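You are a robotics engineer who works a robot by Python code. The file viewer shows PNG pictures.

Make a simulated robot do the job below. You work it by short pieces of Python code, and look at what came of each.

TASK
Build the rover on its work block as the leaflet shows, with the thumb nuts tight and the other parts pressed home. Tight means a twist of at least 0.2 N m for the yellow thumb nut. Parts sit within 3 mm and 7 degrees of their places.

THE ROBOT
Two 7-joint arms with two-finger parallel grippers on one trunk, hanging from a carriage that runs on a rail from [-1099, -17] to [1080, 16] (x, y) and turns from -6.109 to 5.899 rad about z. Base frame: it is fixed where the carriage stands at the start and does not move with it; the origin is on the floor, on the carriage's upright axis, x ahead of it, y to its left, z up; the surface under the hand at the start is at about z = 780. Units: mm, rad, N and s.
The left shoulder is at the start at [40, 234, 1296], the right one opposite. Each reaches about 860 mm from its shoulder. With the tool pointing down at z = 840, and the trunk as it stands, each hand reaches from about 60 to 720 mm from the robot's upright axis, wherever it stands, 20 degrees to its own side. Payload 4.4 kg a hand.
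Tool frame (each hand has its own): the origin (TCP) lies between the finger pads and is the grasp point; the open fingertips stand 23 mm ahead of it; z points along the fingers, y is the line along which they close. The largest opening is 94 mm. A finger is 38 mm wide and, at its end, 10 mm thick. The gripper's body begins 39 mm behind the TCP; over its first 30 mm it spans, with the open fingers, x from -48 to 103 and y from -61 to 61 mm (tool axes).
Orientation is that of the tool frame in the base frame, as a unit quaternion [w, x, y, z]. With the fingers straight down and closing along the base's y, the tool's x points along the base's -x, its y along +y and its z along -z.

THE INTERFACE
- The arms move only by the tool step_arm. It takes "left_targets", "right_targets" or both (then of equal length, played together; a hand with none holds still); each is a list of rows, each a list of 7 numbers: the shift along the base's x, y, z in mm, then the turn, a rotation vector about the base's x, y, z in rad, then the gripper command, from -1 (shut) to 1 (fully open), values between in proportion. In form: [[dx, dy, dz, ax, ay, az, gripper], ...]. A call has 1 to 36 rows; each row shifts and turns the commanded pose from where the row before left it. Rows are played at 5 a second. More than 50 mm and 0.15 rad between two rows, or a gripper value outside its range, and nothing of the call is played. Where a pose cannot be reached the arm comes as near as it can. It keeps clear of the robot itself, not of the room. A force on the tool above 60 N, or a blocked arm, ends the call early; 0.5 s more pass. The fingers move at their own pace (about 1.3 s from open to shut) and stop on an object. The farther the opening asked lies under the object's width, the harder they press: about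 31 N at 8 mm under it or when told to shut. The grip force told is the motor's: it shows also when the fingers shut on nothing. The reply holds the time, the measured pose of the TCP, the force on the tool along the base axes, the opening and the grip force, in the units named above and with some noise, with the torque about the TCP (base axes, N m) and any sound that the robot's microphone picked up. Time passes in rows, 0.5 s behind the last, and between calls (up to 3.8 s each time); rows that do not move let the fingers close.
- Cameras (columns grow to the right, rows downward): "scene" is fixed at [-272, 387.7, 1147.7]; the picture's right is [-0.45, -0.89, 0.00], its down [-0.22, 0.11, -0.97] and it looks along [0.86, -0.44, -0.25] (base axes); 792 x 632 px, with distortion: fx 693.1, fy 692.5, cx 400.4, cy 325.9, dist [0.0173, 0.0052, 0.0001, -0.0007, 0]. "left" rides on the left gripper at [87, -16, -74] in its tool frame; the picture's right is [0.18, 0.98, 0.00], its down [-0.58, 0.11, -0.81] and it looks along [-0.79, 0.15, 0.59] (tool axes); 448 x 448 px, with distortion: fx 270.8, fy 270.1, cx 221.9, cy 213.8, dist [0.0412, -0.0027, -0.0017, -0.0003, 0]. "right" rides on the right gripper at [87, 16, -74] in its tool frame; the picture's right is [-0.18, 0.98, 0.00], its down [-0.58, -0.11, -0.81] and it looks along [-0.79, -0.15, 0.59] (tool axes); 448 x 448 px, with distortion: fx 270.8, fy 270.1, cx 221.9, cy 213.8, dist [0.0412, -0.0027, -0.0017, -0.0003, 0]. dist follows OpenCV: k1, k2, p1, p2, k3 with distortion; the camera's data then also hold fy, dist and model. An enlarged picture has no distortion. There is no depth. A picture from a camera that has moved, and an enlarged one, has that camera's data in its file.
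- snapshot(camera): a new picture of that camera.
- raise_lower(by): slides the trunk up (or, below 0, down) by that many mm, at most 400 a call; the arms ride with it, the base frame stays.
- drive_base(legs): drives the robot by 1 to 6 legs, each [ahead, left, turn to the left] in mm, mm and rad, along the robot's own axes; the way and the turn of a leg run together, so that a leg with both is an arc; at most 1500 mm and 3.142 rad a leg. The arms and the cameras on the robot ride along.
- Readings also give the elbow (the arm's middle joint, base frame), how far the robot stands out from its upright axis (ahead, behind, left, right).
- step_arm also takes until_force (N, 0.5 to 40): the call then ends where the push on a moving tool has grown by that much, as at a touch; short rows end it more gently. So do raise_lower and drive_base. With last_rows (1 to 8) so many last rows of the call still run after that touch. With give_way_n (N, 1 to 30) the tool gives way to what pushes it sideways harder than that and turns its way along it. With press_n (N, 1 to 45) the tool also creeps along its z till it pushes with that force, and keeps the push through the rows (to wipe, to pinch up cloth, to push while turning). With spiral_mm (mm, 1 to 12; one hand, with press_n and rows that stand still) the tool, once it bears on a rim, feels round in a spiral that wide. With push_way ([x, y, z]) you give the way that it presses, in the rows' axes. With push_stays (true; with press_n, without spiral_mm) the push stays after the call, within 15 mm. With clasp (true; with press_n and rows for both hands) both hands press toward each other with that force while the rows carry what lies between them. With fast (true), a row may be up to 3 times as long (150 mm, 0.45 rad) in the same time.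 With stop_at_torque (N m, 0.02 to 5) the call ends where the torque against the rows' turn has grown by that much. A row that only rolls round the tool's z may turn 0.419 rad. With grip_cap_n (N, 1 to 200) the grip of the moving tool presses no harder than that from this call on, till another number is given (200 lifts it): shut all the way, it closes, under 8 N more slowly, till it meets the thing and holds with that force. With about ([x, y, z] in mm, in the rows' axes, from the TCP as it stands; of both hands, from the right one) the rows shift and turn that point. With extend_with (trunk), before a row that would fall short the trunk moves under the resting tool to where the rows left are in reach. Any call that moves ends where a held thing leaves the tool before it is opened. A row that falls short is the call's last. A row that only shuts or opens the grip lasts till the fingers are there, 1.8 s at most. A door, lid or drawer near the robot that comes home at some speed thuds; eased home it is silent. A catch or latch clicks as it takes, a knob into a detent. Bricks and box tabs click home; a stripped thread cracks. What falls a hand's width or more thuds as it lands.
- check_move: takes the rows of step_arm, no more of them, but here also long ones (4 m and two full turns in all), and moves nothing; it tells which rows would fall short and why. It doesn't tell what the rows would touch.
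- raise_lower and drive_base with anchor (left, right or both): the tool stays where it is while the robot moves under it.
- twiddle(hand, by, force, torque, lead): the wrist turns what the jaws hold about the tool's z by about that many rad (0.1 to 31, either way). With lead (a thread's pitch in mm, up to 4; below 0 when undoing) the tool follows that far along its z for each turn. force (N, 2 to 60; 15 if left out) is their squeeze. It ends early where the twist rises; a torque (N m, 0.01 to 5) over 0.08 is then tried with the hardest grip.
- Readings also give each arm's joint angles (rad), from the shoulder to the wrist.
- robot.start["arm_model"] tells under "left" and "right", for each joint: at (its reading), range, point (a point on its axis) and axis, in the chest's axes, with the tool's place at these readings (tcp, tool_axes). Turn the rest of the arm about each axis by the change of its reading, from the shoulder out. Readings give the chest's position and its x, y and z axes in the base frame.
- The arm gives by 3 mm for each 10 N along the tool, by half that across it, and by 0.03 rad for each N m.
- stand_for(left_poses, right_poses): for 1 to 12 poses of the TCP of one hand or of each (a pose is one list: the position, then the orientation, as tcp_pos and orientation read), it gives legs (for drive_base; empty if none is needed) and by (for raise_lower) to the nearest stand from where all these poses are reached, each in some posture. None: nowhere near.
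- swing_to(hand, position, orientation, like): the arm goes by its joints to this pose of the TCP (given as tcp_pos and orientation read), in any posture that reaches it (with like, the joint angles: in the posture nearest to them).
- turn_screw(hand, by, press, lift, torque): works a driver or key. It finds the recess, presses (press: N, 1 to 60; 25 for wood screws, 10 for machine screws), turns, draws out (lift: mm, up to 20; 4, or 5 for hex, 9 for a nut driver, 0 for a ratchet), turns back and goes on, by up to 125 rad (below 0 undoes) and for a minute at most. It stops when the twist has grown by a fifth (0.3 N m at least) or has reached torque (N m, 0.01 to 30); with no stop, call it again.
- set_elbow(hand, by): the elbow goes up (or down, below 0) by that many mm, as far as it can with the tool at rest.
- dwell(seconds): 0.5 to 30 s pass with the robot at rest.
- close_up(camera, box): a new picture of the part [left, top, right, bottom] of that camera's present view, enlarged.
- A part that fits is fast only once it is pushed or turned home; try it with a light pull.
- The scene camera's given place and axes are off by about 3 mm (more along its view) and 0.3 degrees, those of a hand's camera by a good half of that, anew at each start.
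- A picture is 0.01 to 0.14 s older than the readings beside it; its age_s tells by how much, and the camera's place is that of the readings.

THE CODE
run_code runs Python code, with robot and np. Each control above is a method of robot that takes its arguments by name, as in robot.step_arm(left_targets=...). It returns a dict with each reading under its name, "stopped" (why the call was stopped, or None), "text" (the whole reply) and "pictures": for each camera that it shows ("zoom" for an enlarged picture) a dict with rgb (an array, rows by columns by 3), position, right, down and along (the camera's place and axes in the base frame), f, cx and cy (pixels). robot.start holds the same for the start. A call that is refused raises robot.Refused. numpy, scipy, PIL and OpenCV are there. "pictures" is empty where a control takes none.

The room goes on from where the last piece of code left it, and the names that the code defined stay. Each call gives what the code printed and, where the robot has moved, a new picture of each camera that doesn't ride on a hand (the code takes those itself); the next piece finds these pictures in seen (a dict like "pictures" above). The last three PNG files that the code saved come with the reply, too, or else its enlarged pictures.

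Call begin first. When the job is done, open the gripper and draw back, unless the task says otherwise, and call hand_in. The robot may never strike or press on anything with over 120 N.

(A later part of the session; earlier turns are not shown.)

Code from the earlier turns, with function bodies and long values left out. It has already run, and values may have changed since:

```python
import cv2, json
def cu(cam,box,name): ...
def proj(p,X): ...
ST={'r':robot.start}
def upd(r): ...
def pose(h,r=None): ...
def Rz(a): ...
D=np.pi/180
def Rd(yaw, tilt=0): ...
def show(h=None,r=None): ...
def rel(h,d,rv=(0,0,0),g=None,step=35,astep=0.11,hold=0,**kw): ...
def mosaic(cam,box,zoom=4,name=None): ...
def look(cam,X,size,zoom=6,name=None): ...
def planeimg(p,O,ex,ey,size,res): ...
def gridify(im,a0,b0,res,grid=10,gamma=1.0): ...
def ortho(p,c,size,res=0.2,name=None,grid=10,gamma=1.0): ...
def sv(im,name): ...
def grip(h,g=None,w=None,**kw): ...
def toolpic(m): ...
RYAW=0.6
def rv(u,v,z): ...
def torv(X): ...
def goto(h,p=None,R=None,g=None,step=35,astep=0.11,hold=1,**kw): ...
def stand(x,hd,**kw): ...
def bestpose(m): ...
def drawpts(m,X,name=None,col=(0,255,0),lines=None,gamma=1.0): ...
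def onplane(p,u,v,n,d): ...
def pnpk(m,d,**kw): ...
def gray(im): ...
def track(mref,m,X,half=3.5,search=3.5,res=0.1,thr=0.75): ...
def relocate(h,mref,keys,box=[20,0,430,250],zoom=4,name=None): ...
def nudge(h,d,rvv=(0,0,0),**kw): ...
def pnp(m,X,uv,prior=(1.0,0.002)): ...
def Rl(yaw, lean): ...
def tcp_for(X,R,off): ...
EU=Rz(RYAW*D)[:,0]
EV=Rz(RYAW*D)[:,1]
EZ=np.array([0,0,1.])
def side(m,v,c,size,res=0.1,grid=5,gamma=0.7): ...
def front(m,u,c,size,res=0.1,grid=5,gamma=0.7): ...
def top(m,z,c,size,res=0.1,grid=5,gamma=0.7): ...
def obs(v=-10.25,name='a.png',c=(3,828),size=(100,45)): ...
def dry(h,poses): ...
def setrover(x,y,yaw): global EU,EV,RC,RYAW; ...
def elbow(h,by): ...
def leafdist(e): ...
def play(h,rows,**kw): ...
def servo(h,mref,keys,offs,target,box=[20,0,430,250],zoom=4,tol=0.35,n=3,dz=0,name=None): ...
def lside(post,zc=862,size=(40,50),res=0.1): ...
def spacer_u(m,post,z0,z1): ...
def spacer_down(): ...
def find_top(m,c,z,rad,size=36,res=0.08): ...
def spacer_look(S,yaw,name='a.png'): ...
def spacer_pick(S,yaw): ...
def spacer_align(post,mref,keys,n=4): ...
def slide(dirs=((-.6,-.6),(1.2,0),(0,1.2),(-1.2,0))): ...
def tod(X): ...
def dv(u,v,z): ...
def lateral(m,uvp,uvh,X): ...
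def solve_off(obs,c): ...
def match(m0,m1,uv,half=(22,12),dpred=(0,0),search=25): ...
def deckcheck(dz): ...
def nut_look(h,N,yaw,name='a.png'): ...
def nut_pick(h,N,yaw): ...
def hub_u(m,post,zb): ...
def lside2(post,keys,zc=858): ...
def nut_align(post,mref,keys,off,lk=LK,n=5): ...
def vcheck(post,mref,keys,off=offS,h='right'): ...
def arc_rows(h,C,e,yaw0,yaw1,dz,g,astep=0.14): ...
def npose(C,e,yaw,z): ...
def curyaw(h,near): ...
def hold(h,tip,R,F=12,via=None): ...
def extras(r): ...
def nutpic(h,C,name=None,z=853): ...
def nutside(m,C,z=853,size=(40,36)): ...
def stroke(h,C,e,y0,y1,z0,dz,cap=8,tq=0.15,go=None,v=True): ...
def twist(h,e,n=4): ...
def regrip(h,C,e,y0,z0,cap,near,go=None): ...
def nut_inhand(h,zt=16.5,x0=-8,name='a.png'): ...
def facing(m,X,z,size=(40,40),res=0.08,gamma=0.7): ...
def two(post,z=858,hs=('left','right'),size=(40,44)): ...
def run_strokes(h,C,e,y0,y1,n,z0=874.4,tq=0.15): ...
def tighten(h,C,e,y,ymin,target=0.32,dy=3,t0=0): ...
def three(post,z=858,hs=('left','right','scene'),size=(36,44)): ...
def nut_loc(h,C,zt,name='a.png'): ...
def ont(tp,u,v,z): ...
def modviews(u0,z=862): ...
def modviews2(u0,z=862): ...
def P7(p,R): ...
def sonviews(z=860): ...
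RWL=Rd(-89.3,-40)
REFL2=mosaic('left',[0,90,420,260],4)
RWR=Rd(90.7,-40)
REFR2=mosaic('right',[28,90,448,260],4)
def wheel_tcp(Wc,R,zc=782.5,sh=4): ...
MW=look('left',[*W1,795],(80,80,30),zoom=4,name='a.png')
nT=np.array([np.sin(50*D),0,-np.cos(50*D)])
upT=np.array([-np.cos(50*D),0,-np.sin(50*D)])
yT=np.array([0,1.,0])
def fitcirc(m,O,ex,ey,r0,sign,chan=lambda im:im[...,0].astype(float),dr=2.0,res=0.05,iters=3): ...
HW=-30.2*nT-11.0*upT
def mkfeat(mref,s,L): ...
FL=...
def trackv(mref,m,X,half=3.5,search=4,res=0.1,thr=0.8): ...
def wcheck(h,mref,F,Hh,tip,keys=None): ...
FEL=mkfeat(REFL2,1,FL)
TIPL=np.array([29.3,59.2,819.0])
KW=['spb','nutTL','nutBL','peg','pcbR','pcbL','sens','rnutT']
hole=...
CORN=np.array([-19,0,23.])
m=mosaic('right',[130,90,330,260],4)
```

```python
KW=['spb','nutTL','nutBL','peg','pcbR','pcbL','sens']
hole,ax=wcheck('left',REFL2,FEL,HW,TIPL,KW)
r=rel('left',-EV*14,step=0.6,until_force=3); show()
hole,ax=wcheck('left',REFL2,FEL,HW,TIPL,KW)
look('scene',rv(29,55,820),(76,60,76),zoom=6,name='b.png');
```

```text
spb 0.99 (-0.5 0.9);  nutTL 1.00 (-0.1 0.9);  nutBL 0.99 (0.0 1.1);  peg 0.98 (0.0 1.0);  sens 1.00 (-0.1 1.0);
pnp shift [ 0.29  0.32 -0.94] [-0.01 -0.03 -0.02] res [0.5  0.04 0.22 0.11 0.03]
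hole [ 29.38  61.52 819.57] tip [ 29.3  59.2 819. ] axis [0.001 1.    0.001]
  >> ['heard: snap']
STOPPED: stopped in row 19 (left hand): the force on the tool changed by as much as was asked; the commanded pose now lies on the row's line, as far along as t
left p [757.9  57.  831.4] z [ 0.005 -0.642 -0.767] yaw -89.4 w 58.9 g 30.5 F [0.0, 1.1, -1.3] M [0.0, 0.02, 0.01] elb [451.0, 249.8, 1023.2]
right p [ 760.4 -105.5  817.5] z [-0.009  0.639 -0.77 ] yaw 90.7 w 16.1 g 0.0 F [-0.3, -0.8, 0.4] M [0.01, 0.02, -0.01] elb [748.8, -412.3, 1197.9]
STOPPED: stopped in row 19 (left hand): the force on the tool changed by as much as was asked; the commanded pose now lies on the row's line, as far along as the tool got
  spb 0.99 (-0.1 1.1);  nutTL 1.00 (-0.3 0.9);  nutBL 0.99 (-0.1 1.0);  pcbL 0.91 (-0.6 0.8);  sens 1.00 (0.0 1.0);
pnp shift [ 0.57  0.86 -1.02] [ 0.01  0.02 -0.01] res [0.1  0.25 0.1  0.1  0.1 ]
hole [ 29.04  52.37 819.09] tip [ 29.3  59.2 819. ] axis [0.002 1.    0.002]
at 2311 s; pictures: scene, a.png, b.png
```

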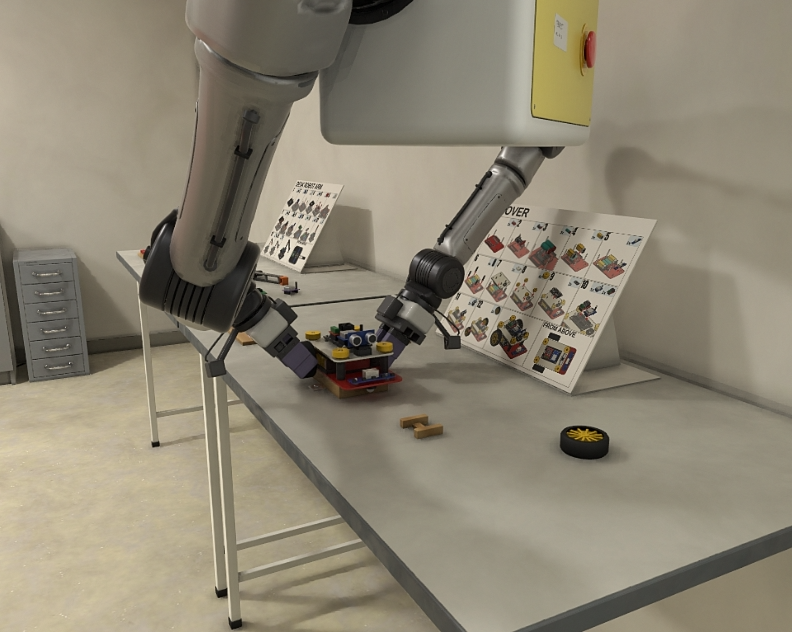

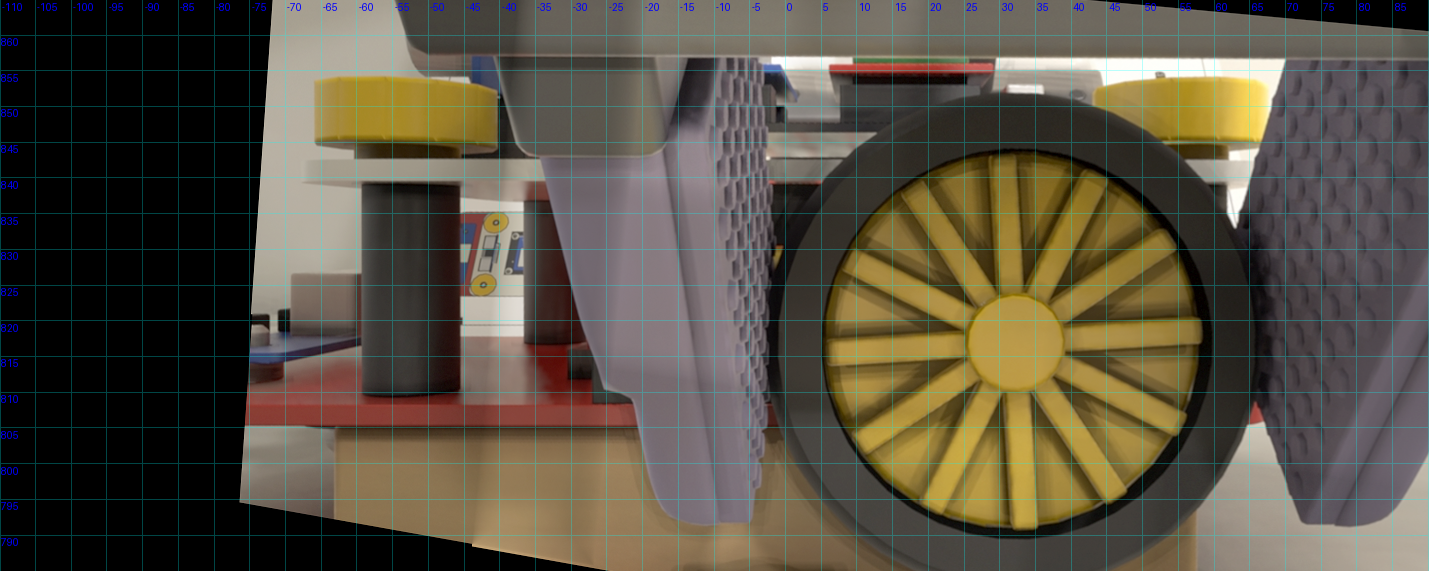

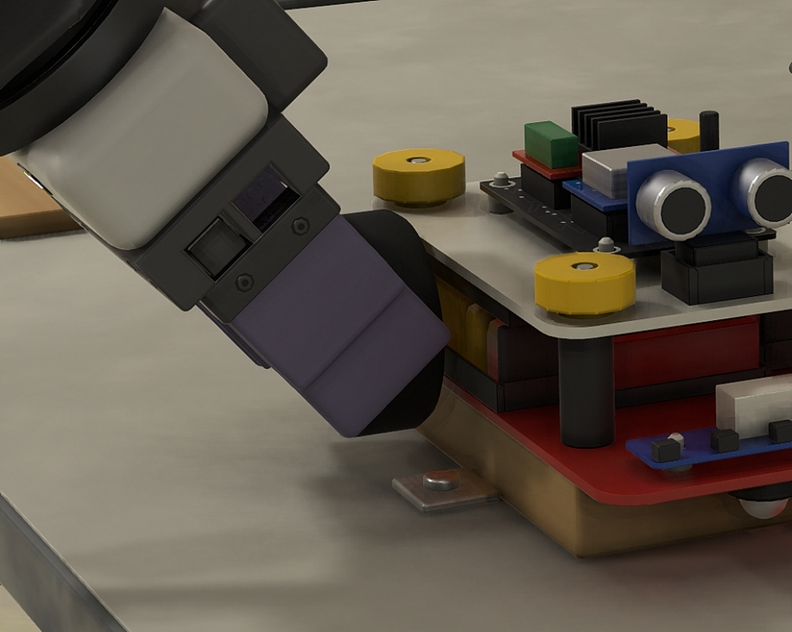

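```python
r=rel('left',-EV*8,step=0.5,until_force=8); show()
hole,ax=wcheck('left',REFL2,FEL,HW,TIPL,KW)
t=robot.dwell(seconds=0.5); upd(t); extras(t); print(t['left_mean force'],t['right_mean force'])
```

```text
STOPPED: stopped in row 14 (left hand): the force on the tool changed by as much as was asked; the commanded pose now lies on the row's line, as far along as t
left p [758.7  54.7 829.6] z [ 0.002 -0.64  -0.769] yaw -89.6 w 58.9 g 31.4 F [-0.2, 1.3, -0.9] M [0.01, 0.01, 0.02] elb [453.2, 245.0, 1023.6]
right p [ 760.7 -107.2  817.1] z [-0.01   0.64  -0.769] yaw 90.7 w 16.1 g 0.0 F [0.7, -1.3, 0.2] M [-0.03, -0.01, -0.01] elb [748.8, -413.7, 1198.2]
STOPPED: stopped in row 14 (left hand): the force on the tool changed by as much as was asked; the commanded pose now lies on the row's line, as far along as the tool got
  spb 0.99 (0.5 0.1);  nutTL 1.00 (0.4 -0.6);  nutBL 0.98 (0.6 -0.3);  pcbL 0.90 (-0.6 -0.8);  sens 0.99 (0.8 -0.1);
pnp shift [0.63 2.33 0.24] [ 0.01 -0.01 -0.03] res [0.11 0.3  0.16 0.2  0.14]
hole [ 29.01  51.84 819.11] tip [ 29.3  59.2 819. ] axis [0.004 1.    0.004]
[0.55, 1.16, -1.58] [-0.03, -0.51, 0.16]
at 2315 s; pictures: scene, a.png
```

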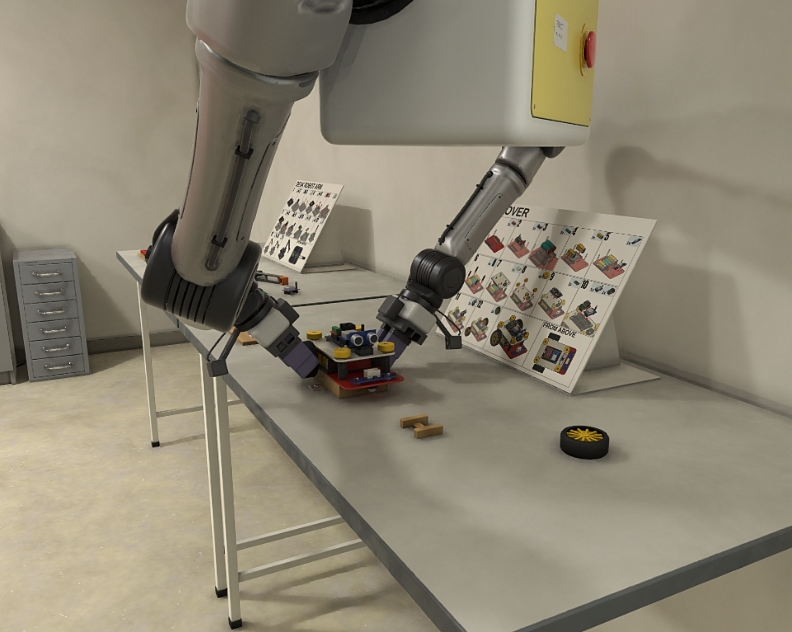

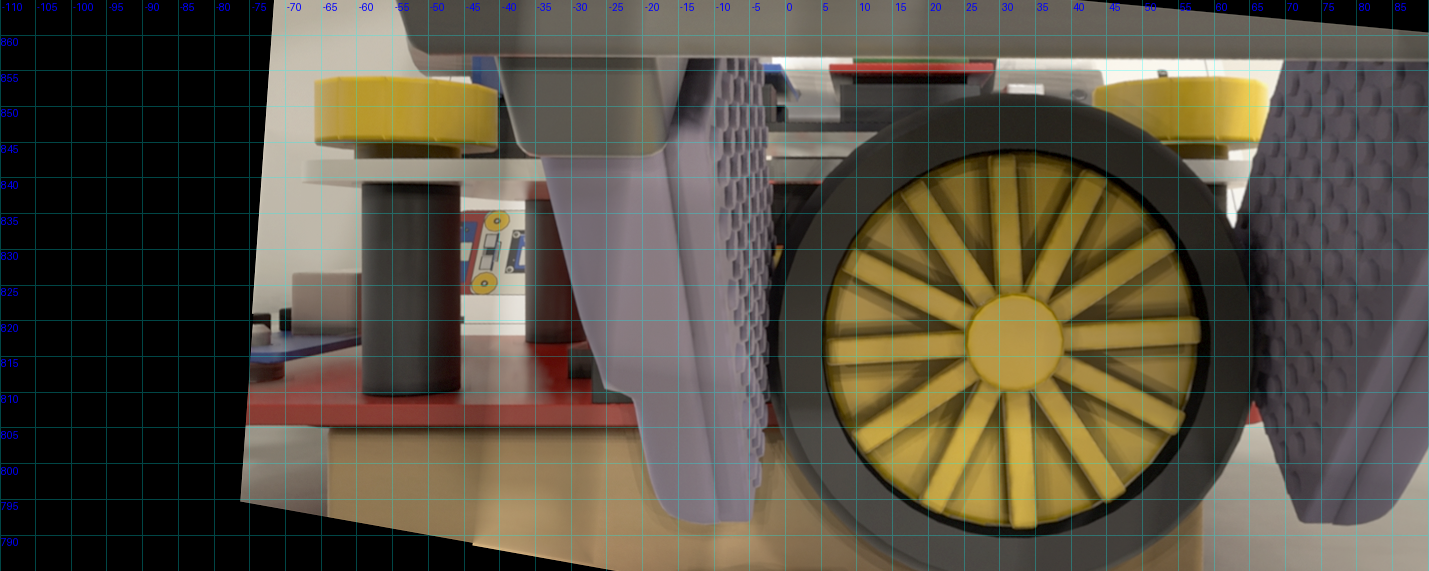

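```python
grip('left',w=78); rel('left',EV*35+[0,0,15],step=6); rel('left',[0,40,90],step=25)
rel('right',-EV*20,step=4); rel('right',[0,-10,70],step=20); goto('right',[762,-90,965],Rd(150,0))
cu('scene',[285,305,415,409],'a.png')
ml=look('left',rv(10,45,825),(160,70,70),zoom=5,name='b.png'); show()
```

```text
left width 77.8 grip 0.0 F [0.1, -0.5, -0.2]
left p [758.9 129.4 935.9] z [ 0.002 -0.64  -0.769] yaw -89.6 w 77.8 g 0.1 F [-0.3, -0.4, -0.3] M [-0.01, 0.01, -0.03] elb [442.8, 317.7, 1041.5]
right p [762.8 -91.  965.5] z [ 0.004 -0.001 -1.   ] yaw 150.2 w 16.1 g 0.0 F [-0.5, -0.5, -1.4] M [-0.01, -0.02, 0.01] elb [772.9, -400.7, 1234.7]
at 2325 s; pictures: scene, a.png, b.png
```

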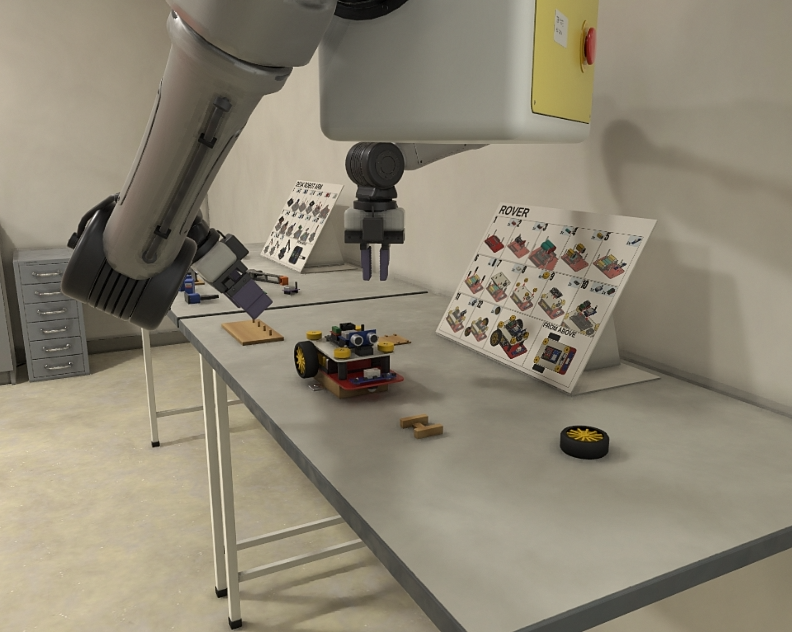

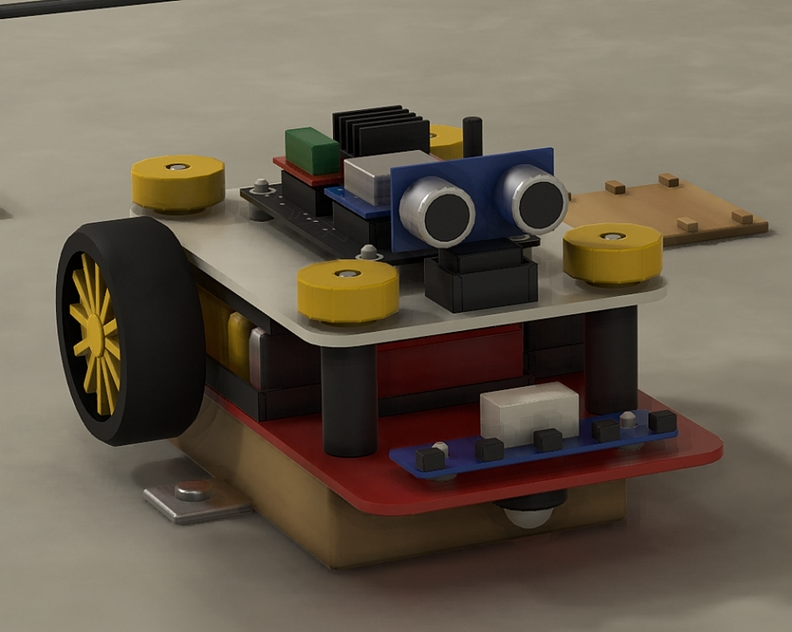

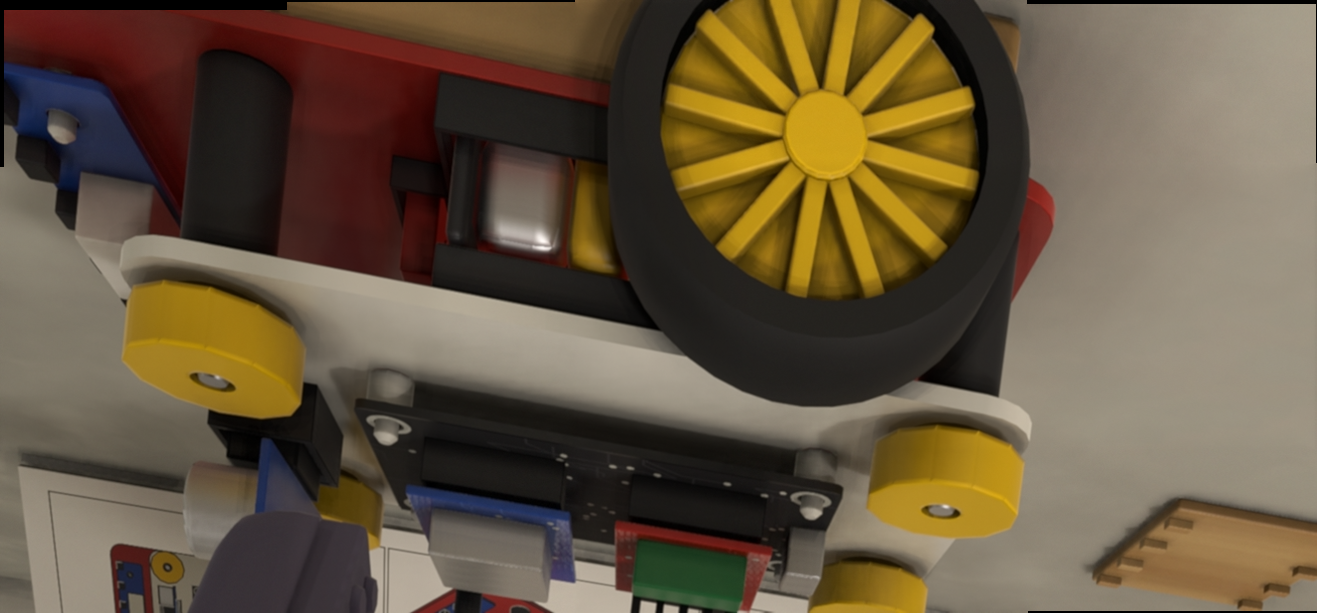

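```python
goto('right',[762,-70,965],Rd(185,0)); grip('right',g=1)
stand(-60,0.76); show()
W2=np.array([351,-190.]); RP=Rd(190,50); pw=wheel_tcp(W2,RP,zc=781.5); print(pw)
dry('right',[(pw+[20,70,140],Rd(188,25)),(pw+[0,0,70],RP),(pw,RP)])
goto('right',pw+[20,70,140],Rd(188,25)); show('right'); goto('right',pw+[0,0,65],RP); upd(robot.dwell(seconds=0.5)); show('right')
MW=look('right',[*W2,795],(80,80,30),zoom=4); ortho(MW,[*W2,801.5],(80,80),0.1,'b.png',grid=5,gamma=0.6);
```

```text
right width 93.4 grip 0.0 F [-0.3, -0.9, -0.8]
stand [-57.5, -0.2, 0.76] None
left p [363.8 157.2 936. ] z [ 0.052 -0.637 -0.769] yaw -85.0 w 77.8 g 0.0 F [-0.4, 0.8, 0.2] M [-0.01, -0.02, 0.01] elb [30.0, 320.5, 1038.8]
right p [381.9 -42.  965.9] z [ 0.004 -0.004 -1.   ] yaw -170.1 w 93.4 g 0.1 F [0.9, 0.0, 1.4] M [0.0, 0.01, -0.03] elb [429.8, -351.7, 1221.4]
[ 341.737 -191.633  810.839]
5 right hand would fall short: row 2, 3 (row 2: joint 4 at its end (1 is at the shoulder); short by 25.0 mm and 0.122 rad; another posture of the arm reaches the last pose; with extend_with the robot looks for a place from which the rows are in reach)
Traceback (most recent call last):
  File "code215", line 5, in <module>
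    goto('right',pw+[20,70,140],Rd(188,25)); show('right'); goto('right',pw+[0,0,65],RP); upd(robot.dwell(seconds=0.5)); show('right')
    ~~~~^^^^^^^^^^^^^^^^^^^^^^^^^^^^^^^^^^^
  File "code28", line 37, in goto
    r=play(h,rows,**kw)
  File "code67", line 7, in play
    r=_play(h,rows,**kw)
  File "code28", line 13, in play
    if t: raise Halt('check: '+t)
          ^^^^^^^^^^^^^^^^^^^^^^^
Halt: check: right hand would fall short: row 3, 4 (row 3: joint 4 at its end (1 is at the shoulder); short by 3.0 mm and 0.017 rad; the last pose is in reach with the trunk moved by 50.0 mm; with extend_with the robot looks for a place from which the rows are in reach)
at 2332 s; pictures: scene
```

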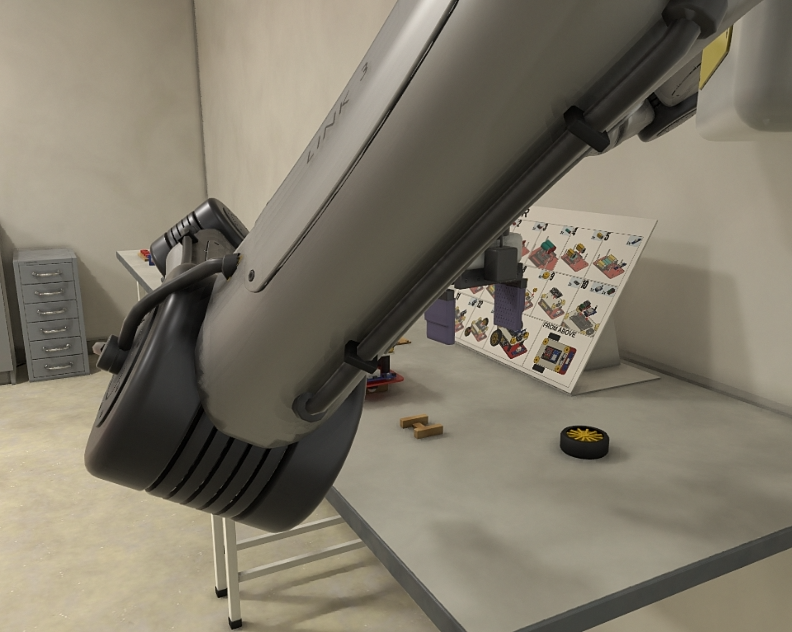

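```python
dry('right',[([390,-100,890],Rd(188,25)),(pw+[0,0,60],RP),(pw,RP)])
goto('right',[390,-100,890],Rd(188,25)); show('right'); goto('right',pw+[0,0,60],RP); upd(robot.dwell(seconds=0.5)); show('right')
MW=look('right',[*W2,795],(80,80,30),zoom=4); ortho(MW,[*W2,801.5],(80,80),0.1,'b.png',grid=5,gamma=0.6);
```

```text
5 every row is in reach
right p [389.6 -99.3 891.2] z [ 0.419  0.057 -0.906] yaw -171.9 w 93.4 g 0.0 F [-0.1, -0.2, -0.2] M [0.01, 0.01, 0.02] elb [409.6, -374.4, 1208.2]
right p [ 342.9 -190.5  868.7] z [ 0.752  0.139 -0.644] yaw -169.8 w 93.4 g 0.2 F [0.4, 0.6, 0.5] M [-0.04, 0.01, 0.0] elb [378.1, -402.2, 1192.4]
at 2336 s; pictures: scene, b.png
```

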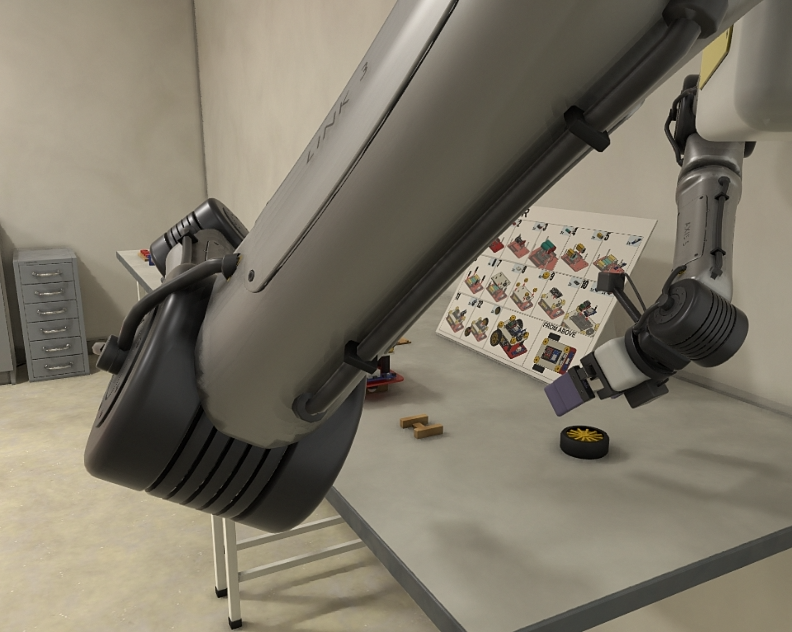

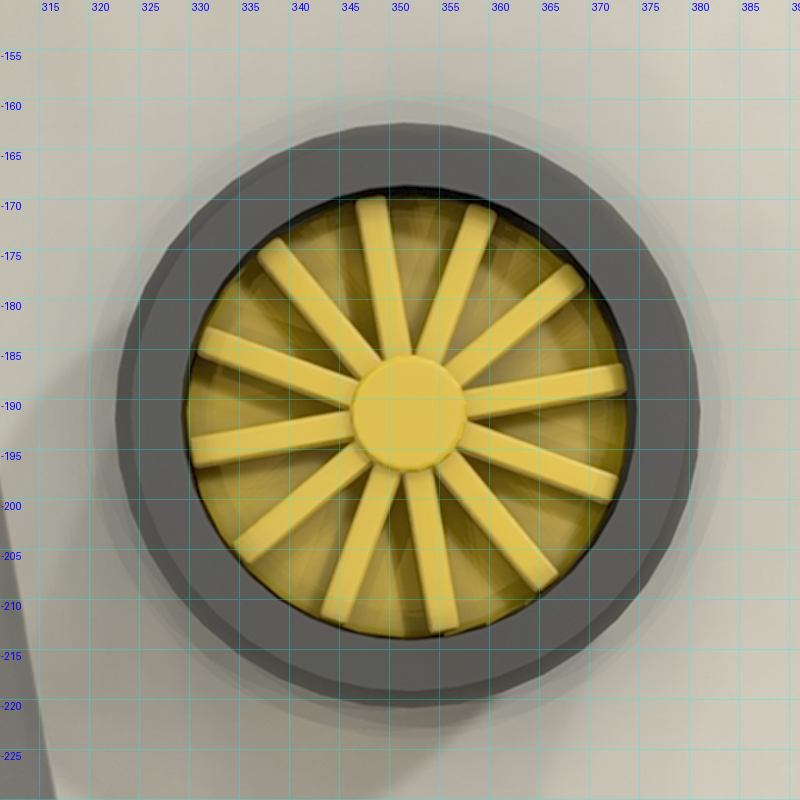

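```python
W2=np.array([351.9,-191.3]); pw=wheel_tcp(W2,RP,zc=781.5)
grip('right',w=76); goto('right',pw+[0,0,45],RP); goto('right',pw+[0,0,12],RP,step=8); r=goto('right',pw,RP,step=2,until_force=3); show('right')
r=grip('right',g=-1,grip_cap_n=200); assert 54<r['right_width']<62; show('right'); zpk=pose('right')[0][2]
rel('right',[0,0,25],step=6); goto('right',pw+[10,20,70],RP); show('right')
MWR=mosaic('right',[120,90,330,250],4); tp=toolpic(MWR)
sv(gridify(planeimg(tp,-9.4*nT-9.3*upT,yT,upT,(66,66),0.08),0,-9.3,0.08,5,0.6),'a.png')
dry('right',[([400,-100,890],Rd(170,20)),([400,-70,920],Rd(120,-5)),([410,-80,930],Rd(90.7,-25))])
```

```text
right width 76.5 grip 0.1 F [-0.4, -0.6, -0.9]
right p [ 341.9 -193.3  810.2] z [ 0.759  0.13  -0.638] yaw -170.3 w 76.5 g 0.1 F [-0.3, -0.5, 0.3] M [0.0, 0.0, -0.02] elb [365.9, -388.4, 1148.7]
right width 58.6 grip 31.0 F [0.0, -0.3, -0.5]
right p [ 341.9 -193.1  810.3] z [ 0.758  0.127 -0.64 ] yaw -170.3 w 58.6 g 31.0 F [0.0, -0.3, -0.5] M [0.01, -0.01, -0.02] elb [365.9, -388.4, 1148.7]
right p [ 351.9 -174.7  882. ] z [ 0.755  0.125 -0.643] yaw -170.3 w 58.6 g 30.9 F [0.1, 0.5, 0.6] M [0.0, 0.03, -0.03] elb [378.4, -398.6, 1191.3]
7 every row is in reach
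at 2345 s; pictures: scene, a.png
```

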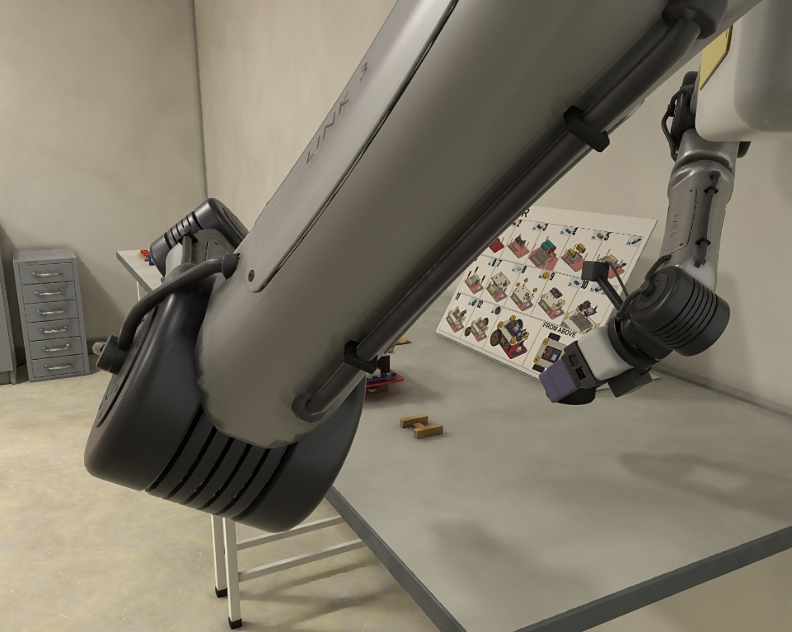

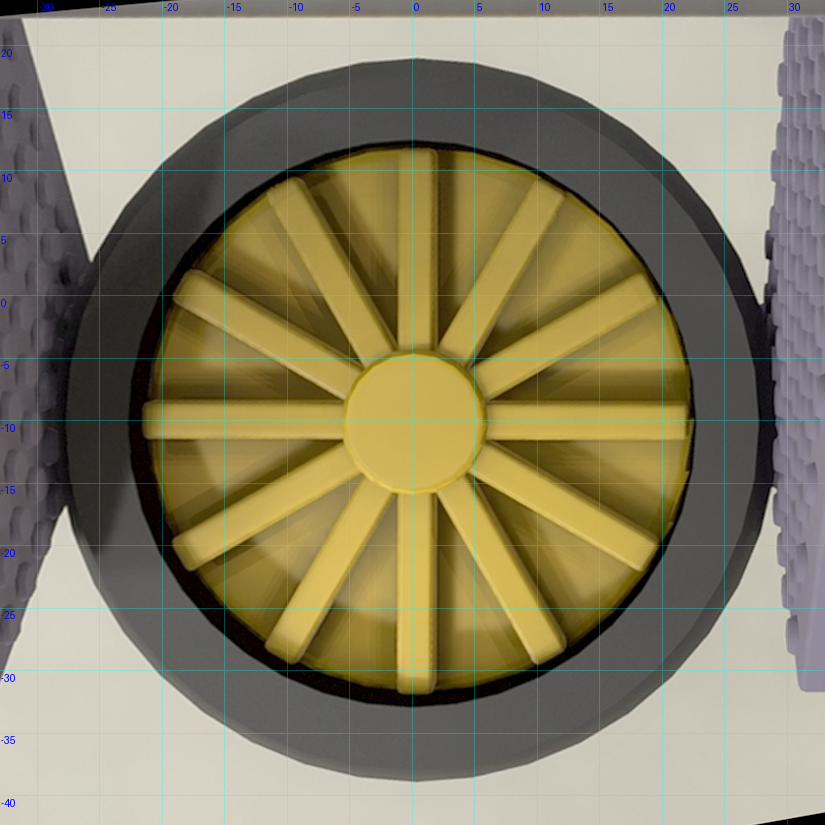

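```python
HWR=-30.2*nT-10.25*upT
goto('right',[400,-100,890],Rd(170,20)); goto('right',[410,-70,930],Rd(120,-5)); goto('right',[430,-85,945],Rd(95,-20)); show('right')
stand(330,0.68); show()
FER=mkfeat(REFR2,-1,FL); TIPR=np.array([28.2,-59.2,819.8])
goto('right',tcp_for(rv(28.2,-88,885),RWR,HWR),RWR); show('right')
goto('right',tcp_for(rv(28.2,-82,819.8),RWR,HWR),RWR,step=12); goto('right',tcp_for(rv(28.2,-69,819.8),RWR,HWR),RWR,step=4,until_force=2); show('right')
hole,ax=wcheck('right',REFR2,FER,HWR,TIPR,KW)
```

```text
right p [429.5 -84.8 945.3] z [-0.032  0.341 -0.939] yaw 95.1 w 58.6 g 31.0 F [-0.5, -0.2, 0.1] M [-0.01, -0.01, 0.0] elb [404.5, -401.1, 1293.3]
stand [335.3, 7.2, 0.68] None
left p [767.5 130.4 935.5] z [ 0.003 -0.64  -0.769] yaw -89.3 w 77.8 g 0.0 F [0.2, 0.4, -0.4] M [0.0, 0.03, -0.02] elb [449.0, 315.3, 1038.3]
right p [ 814.1 -115.6  944.6] z [-0.004  0.344 -0.939] yaw 90.7 w 58.6 g 31.1 F [0.8, 0.3, -0.7] M [-0.03, -0.05, 0.02] elb [763.9, -429.8, 1292.6]
Traceback (most recent call last):
  File "code218", line 5, in <module>
    goto('right',tcp_for(rv(28.2,-88,885),RWR,HWR),RWR); show('right')
    ~~~~^^^^^^^^^^^^^^^^^^^^^^^^^^^^^^^^^^^^^^^^^^^^^^^
  File "code28", line 37, in goto
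    r=play(h,rows,**kw)
  File "code67", line 7, in play
    r=_play(h,rows,**kw)
  File "code28", line 13, in play
    if t: raise Halt('check: '+t)
          ^^^^^^^^^^^^^^^^^^^^^^^
Halt: check: right hand would fall short: row 4 (row 4: the arm can't take that pose from this posture; short by 7.0 mm and 0.035 rad; another posture of the arm reaches the last pose; with extend_with the robot looks for a place from which the rows are in reach)
at 2354 s; pictures: scene
```

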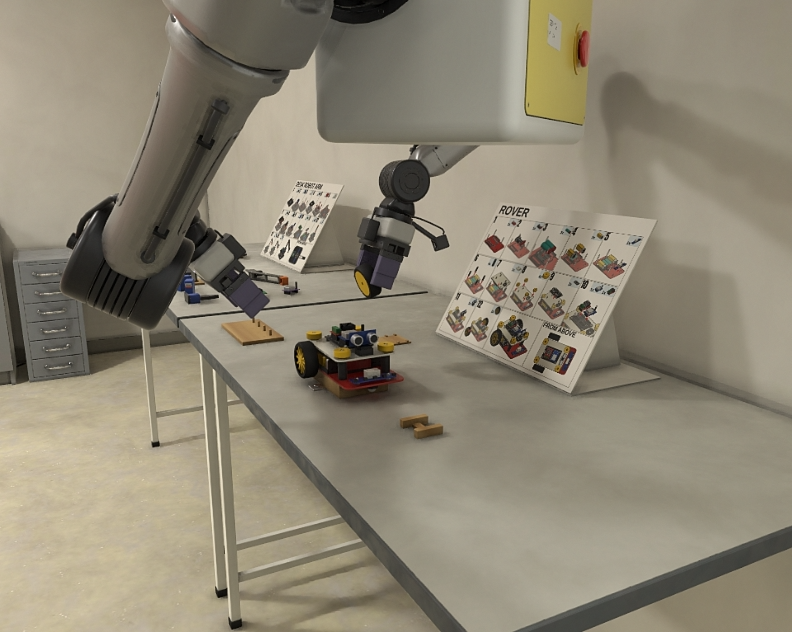

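```python
print(ST['r']['right_joint angles'])
pa=tcp_for(rv(28.2,-82,819.8),RWR,HWR); print(pa)
dry('right',[([775,-130,900],Rd(90.7,-20)),([762,-138,860],Rd(90.7,-32)),(pa,RWR),(pa+[0,30,0],RWR)])
dry('right',[([771,-131,940],Rd(90.7,-20)),([761,-139,890],RWR),(pa,RWR),(pa+[0,30,0],RWR)])
```

```text
[0.321, 1.578, -1.089, 2.213, 1.11, -0.628, -0.145]
[ 760.169 -137.547  830.05 ]
4 every row is in reach
4 every row is in reach
at 2354 s; pictures: scene
```

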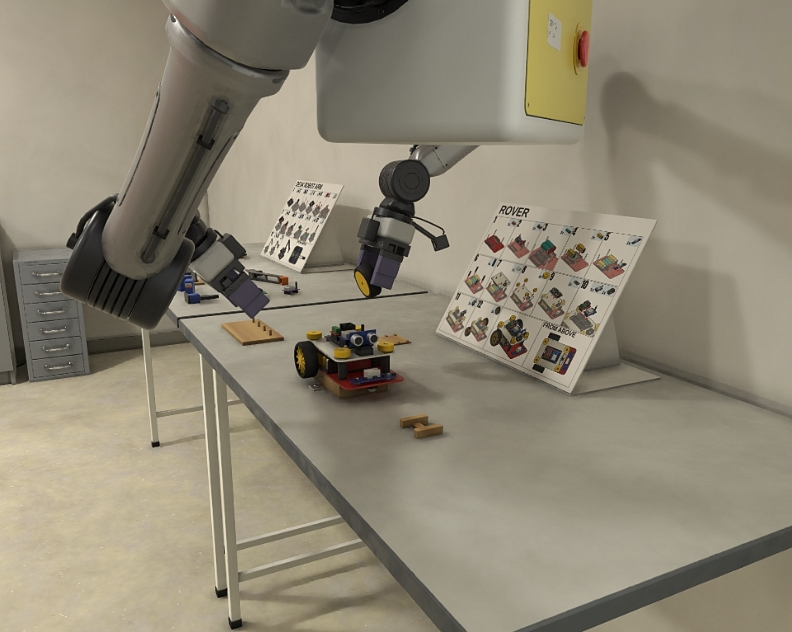

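```python
goto('right',[771,-131,940],Rd(90.7,-20)); goto('right',[763,-139,890],Rd(90.7,-32),step=20,astep=0.06); show('right')
goto('right',pa+[0,-2,20],RWR,step=12,astep=0.04); show('right')
goto('right',pa,RWR,step=8); goto('right',tcp_for(rv(28.2,-69,819.8),RWR,HWR),RWR,step=4,until_force=2); show('right')
hole,ax=wcheck('right',REFR2,FER,HWR,TIPR,KW)
```

```text
right p [ 764.  -138.9  891.2] z [-0.009  0.525 -0.851] yaw 90.8 w 58.6 g 30.5 F [-0.4, -0.6, -0.4] M [0.0, -0.01, 0.0] elb [762.0, -434.7, 1281.6]
right p [ 760.1 -139.8  851.5] z [-0.007  0.639 -0.77 ] yaw 90.7 w 58.6 g 31.0 F [0.4, 0.4, -0.5] M [0.02, -0.02, 0.03] elb [745.9, -436.3, 1242.2]
right p [ 762.1 -125.2  830.1] z [-0.009  0.646 -0.763] yaw 90.8 w 58.6 g 30.7 F [-0.2, 0.3, -0.5] M [-0.01, -0.03, 0.02] elb [749.6, -428.0, 1214.4]
  spb 1.00 (-0.3 -0.2);  nutTL 1.00 (-0.7 0.3);  nutBL 0.98 (-0.7 0.3);  peg 0.97 (-0.8 -0.1);  pcbL 0.82 (1.5 -2.6);
pnp shift [-0.37  1.92 -0.1 ] [-0.01  0.02 -0.03] res [0.23 0.08 0.11 0.04 3.29]
hole [ 29.41 -67.36 819.92] tip [ 28.2 -59.2 819.8] axis [ 0.001 -1.    -0.003]
at 2361 s; pictures: scene, a.png
```

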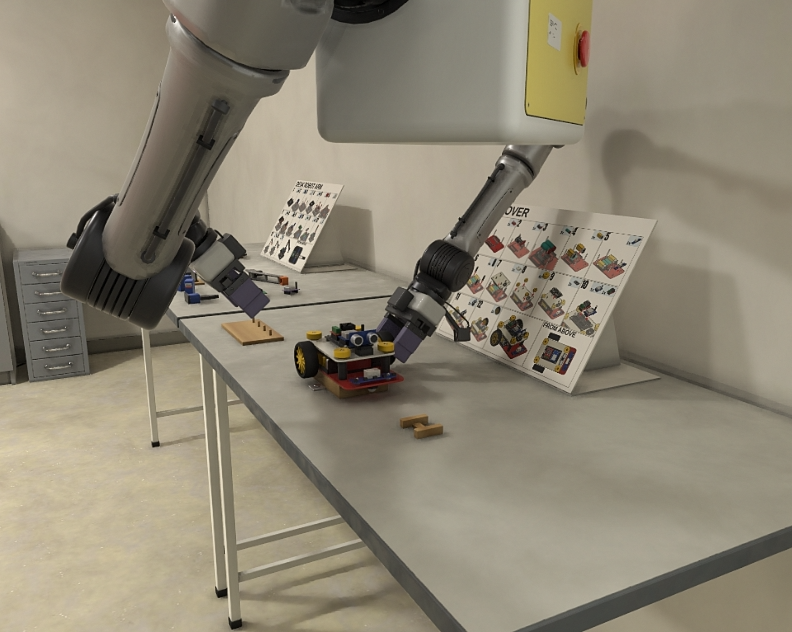

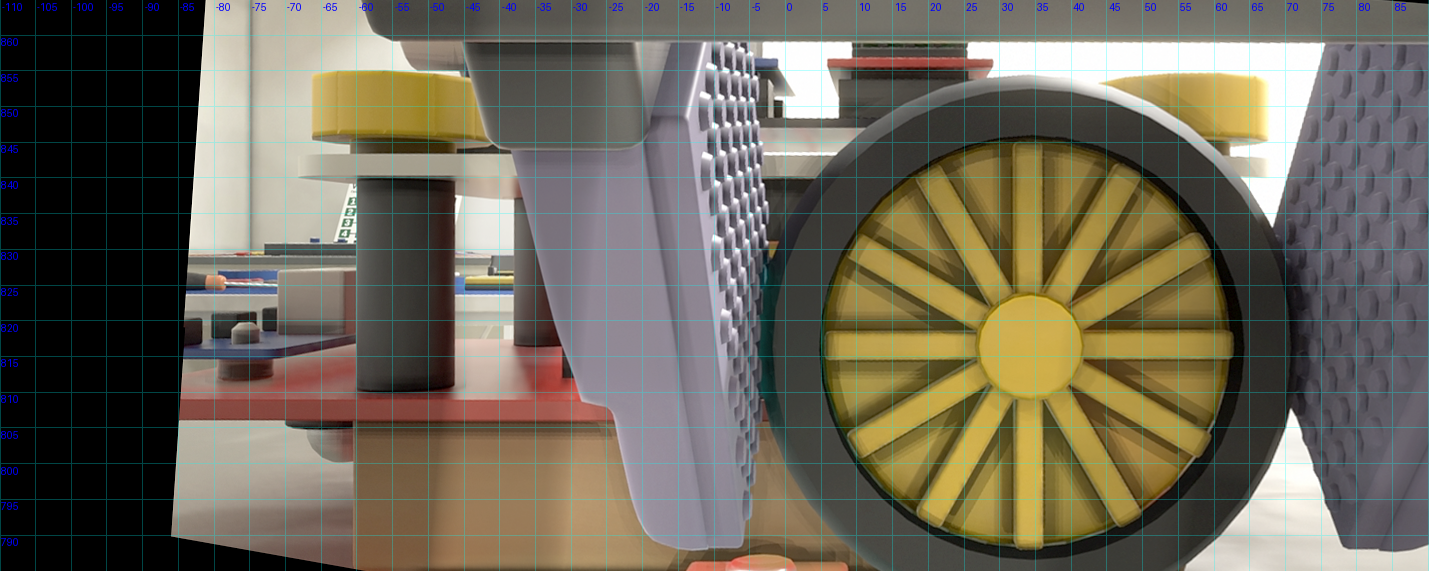

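```python
grip('left',g=-1,grip_cap_n=10)
goto('left',tcp_for(rv(29.3,100,870),RWL,CORN),RWL); goto('left',tcp_for(rv(29.3,90,819),RWL,CORN),RWL,step=12); goto('left',tcp_for(rv(29.3,78,819),RWL,CORN),RWL,step=3,until_force=2); show('left')
m=mosaic('left',[130,90,330,260],4); sv(side(m,71,(29,819),(70,66),0.1,grid=5,gamma=0.7),'b.png')
look('scene',rv(29,75,820),(76,60,76),zoom=6,name='c.png');
```

```text
left width 0.1 grip 24.0 F [0.4, 0.4, -1.1]
left p [758.5  81.5 824.8] z [ 0.011 -0.643 -0.766] yaw -89.3 w 0.1 g 24.6 F [0.9, -0.4, -0.4] M [0.03, 0.04, 0.01] elb [446.8, 261.3, 1020.1]
at 2370 s; pictures: scene, b.png, c.png
```

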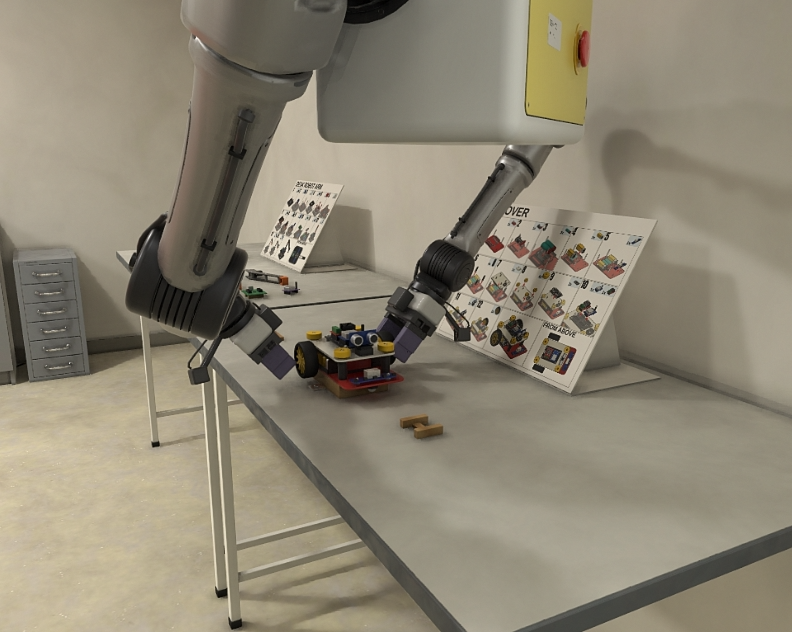

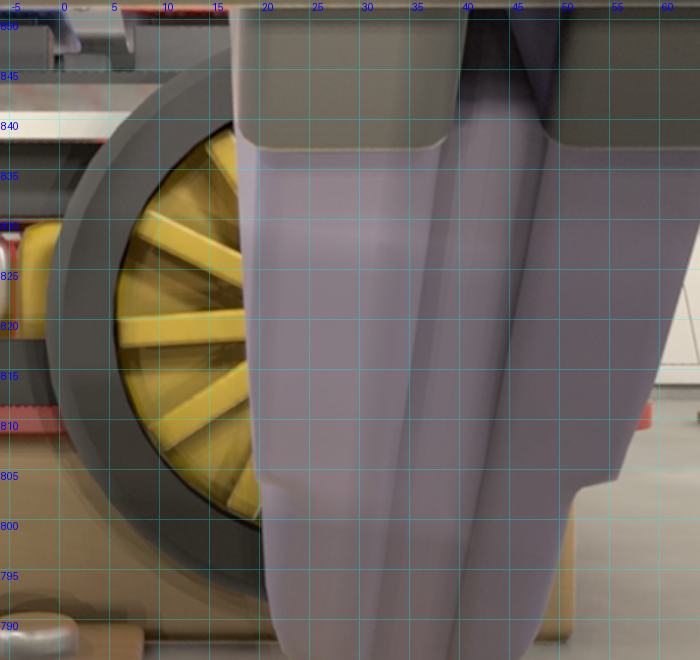

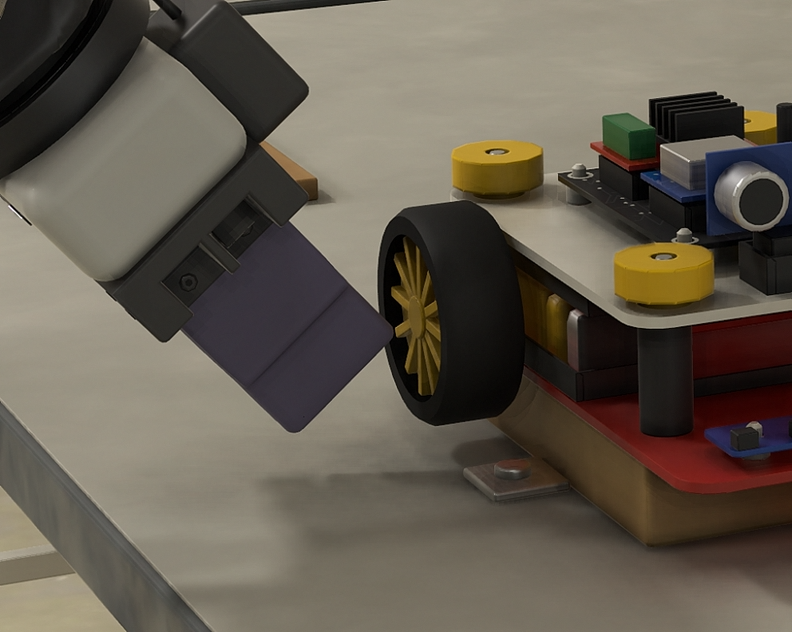

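```python
r=rel('left',-EV*13,step=0.5,until_force=1.3); show('left'); print(torv(pose('left')[0]+RWL@CORN))
FL.update({'pcbR':(28.0,853.9,19.8),'pcbL':(6.8,853.9,19.8)}); FER=mkfeat(REFR2,-1,FL)
def wcheck(h,mref,F,Hh,tip,keys=None):
    s=1 if h=='left' else -1
    m=mosaic(h,[0,90,420,260] if h=='left' else [28,90,448,260],4)
    d=trackv(mref,m,{k:F[k] for k in keys if 'pcb' not in k}); d.update(trackv(mref,m,{k:F[k] for k in keys if 'pcb' in k},half=2.2,search=3.5))
    p,R=pnp(m,[F[k] for k in d],list(d.values()),prior=(3,0.002))
    hole=torv(p+R@Hh); ax=Rz(-RYAW*D)@R@nT; print('hole',hole.round(2),'tip',tip,'axis',ax.round(3))
    sv(side(m,50*s,(-10,825),(200,80),0.14,grid=5,gamma=0.7),'a.png'); return hole,ax
hole,ax=wcheck('right',REFR2,FER,HWR,TIPR,KW)
for i in range(4):
    e=TIPR+[0,-2.8,0]-hole
    if i>0 and np.hypot(e[0],e[2])<0.4: break
    if i>0: e[1]=0
    nudge('right',e*(1 if i==0 else 0.8)); hole,ax=wcheck('right',REFR2,FER,HWR,TIPR,KW)
show()
```

```text
STOPPED: stopped in row 20 (left hand): the force on the tool changed by as much as was asked; the commanded pose now lies on the row's line, as far along as t
left p [758.7  75.3 824.3] z [ 0.011 -0.643 -0.766] yaw -89.3 w 0.1 g 24.2 F [-0.4, 0.3, -0.1] M [0.01, -0.02, 0.03] elb [446.4, 260.4, 1023.2]
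STOPPED: stopped in row 20 (left hand): the force on the tool changed by as much as was asked; the commanded pose now lies on the row's line, as far along as the tool got
[ 29.332  71.31  818.894]
  spb 1.00 (-0.8 -0.3);  nutTL 1.00 (-0.7 0.2);  nutBL 0.98 (-0.7 0.3);  peg 0.96 (-0.8 -0.2);
  pcbL 0.83 (0.4 0.4);
pnp shift [-0.4   2.36 -0.02] [ 0.01 -0.01  0.03] res [0.31 0.16 0.13 0.08 0.1 ]
hole [ 29.27 -67.1  819.91] tip [ 28.2 -59.2 819.8] axis [ 0.001 -1.    -0.001]
  spb 0.99 (-0.8 -0.0);  nutTL 1.00 (-0.4 0.6);  nutBL 0.97 (-0.4 0.6);  peg 0.92 (-0.5 0.2);
  pcbL 0.83 (0.7 0.7);
pnp shift [-0.69  2.25 -0.35] [ 0.   -0.02  0.03] res [0.71 0.1  0.06 0.07 0.08]
hole [ 28.91 -62.36 820.7 ] tip [ 28.2 -59.2 819.8] axis [ 0.001 -1.    -0.001]
  spb 1.00 (-0.3 -0.4);  nutTL 1.00 (-0.7 0.3);  nutBL 0.99 (-0.6 0.2);  peg 0.95 (-0.8 -0.3);
  pcbL 0.87 (0.6 0.4);
pnp shift [-0.77  2.63  0.  ] [-0.01  0.03 -0.02] res [0.11 0.11 0.04 0.03 0.01]
hole [ 28.7 -62.2 819.5] tip [ 28.2 -59.2 819.8] axis [ 0.001 -1.    -0.002]
  spb 1.00 (-0.3 -0.9);  nutTL 1.00 (-0.2 -0.3);  nutBL 0.99 (-0.1 -0.4);  peg 0.95 (-0.3 -0.8);
  pcbR 0.82 (1.3 0.1);  pcbL 0.86 (0.8 -0.2);
pnp shift [-0.94  2.33  0.51] [0.   0.04 0.03] res [0.37 0.07 0.14 0.03 0.28 0.06]
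hole [ 27.76 -61.44 819.36] tip [ 28.2 -59.2 819.8] axis [ 0.002 -1.    -0.002]
  spb 1.00 (-0.2 -0.9);  nutTL 1.00 (-0.1 -0.3);  nutBL 0.99 (-0.1 -0.4);  peg 0.95 (-0.2 -0.8);
  pcbR 0.82 (1.3 -0.0);  pcbL 0.87 (0.9 -0.3);
pnp shift [-0.98  2.29  0.55] [0.   0.02 0.04] res [0.32 0.05 0.04 0.07 0.22 0.08]
hole [ 27.81 -61.48 819.41] tip [ 28.2 -59.2 819.8] axis [ 0.002 -1.    -0.002]
left p [758.7  75.4 824.3] z [ 0.009 -0.643 -0.766] yaw -89.4 w 0.1 g 23.6 F [-0.8, 0.4, -0.6] M [0.02, -0.02, 0.01] elb [446.4, 260.4, 1023.2]
right p [ 761.  -119.5  829.6] z [-0.01   0.643 -0.766] yaw 90.8 w 58.6 g 30.0 F [-0.6, 0.2, 0.3] M [0.0, -0.01, 0.01] elb [752.7, -422.5, 1210.9]
at 2377 s; pictures: scene, a.png
```

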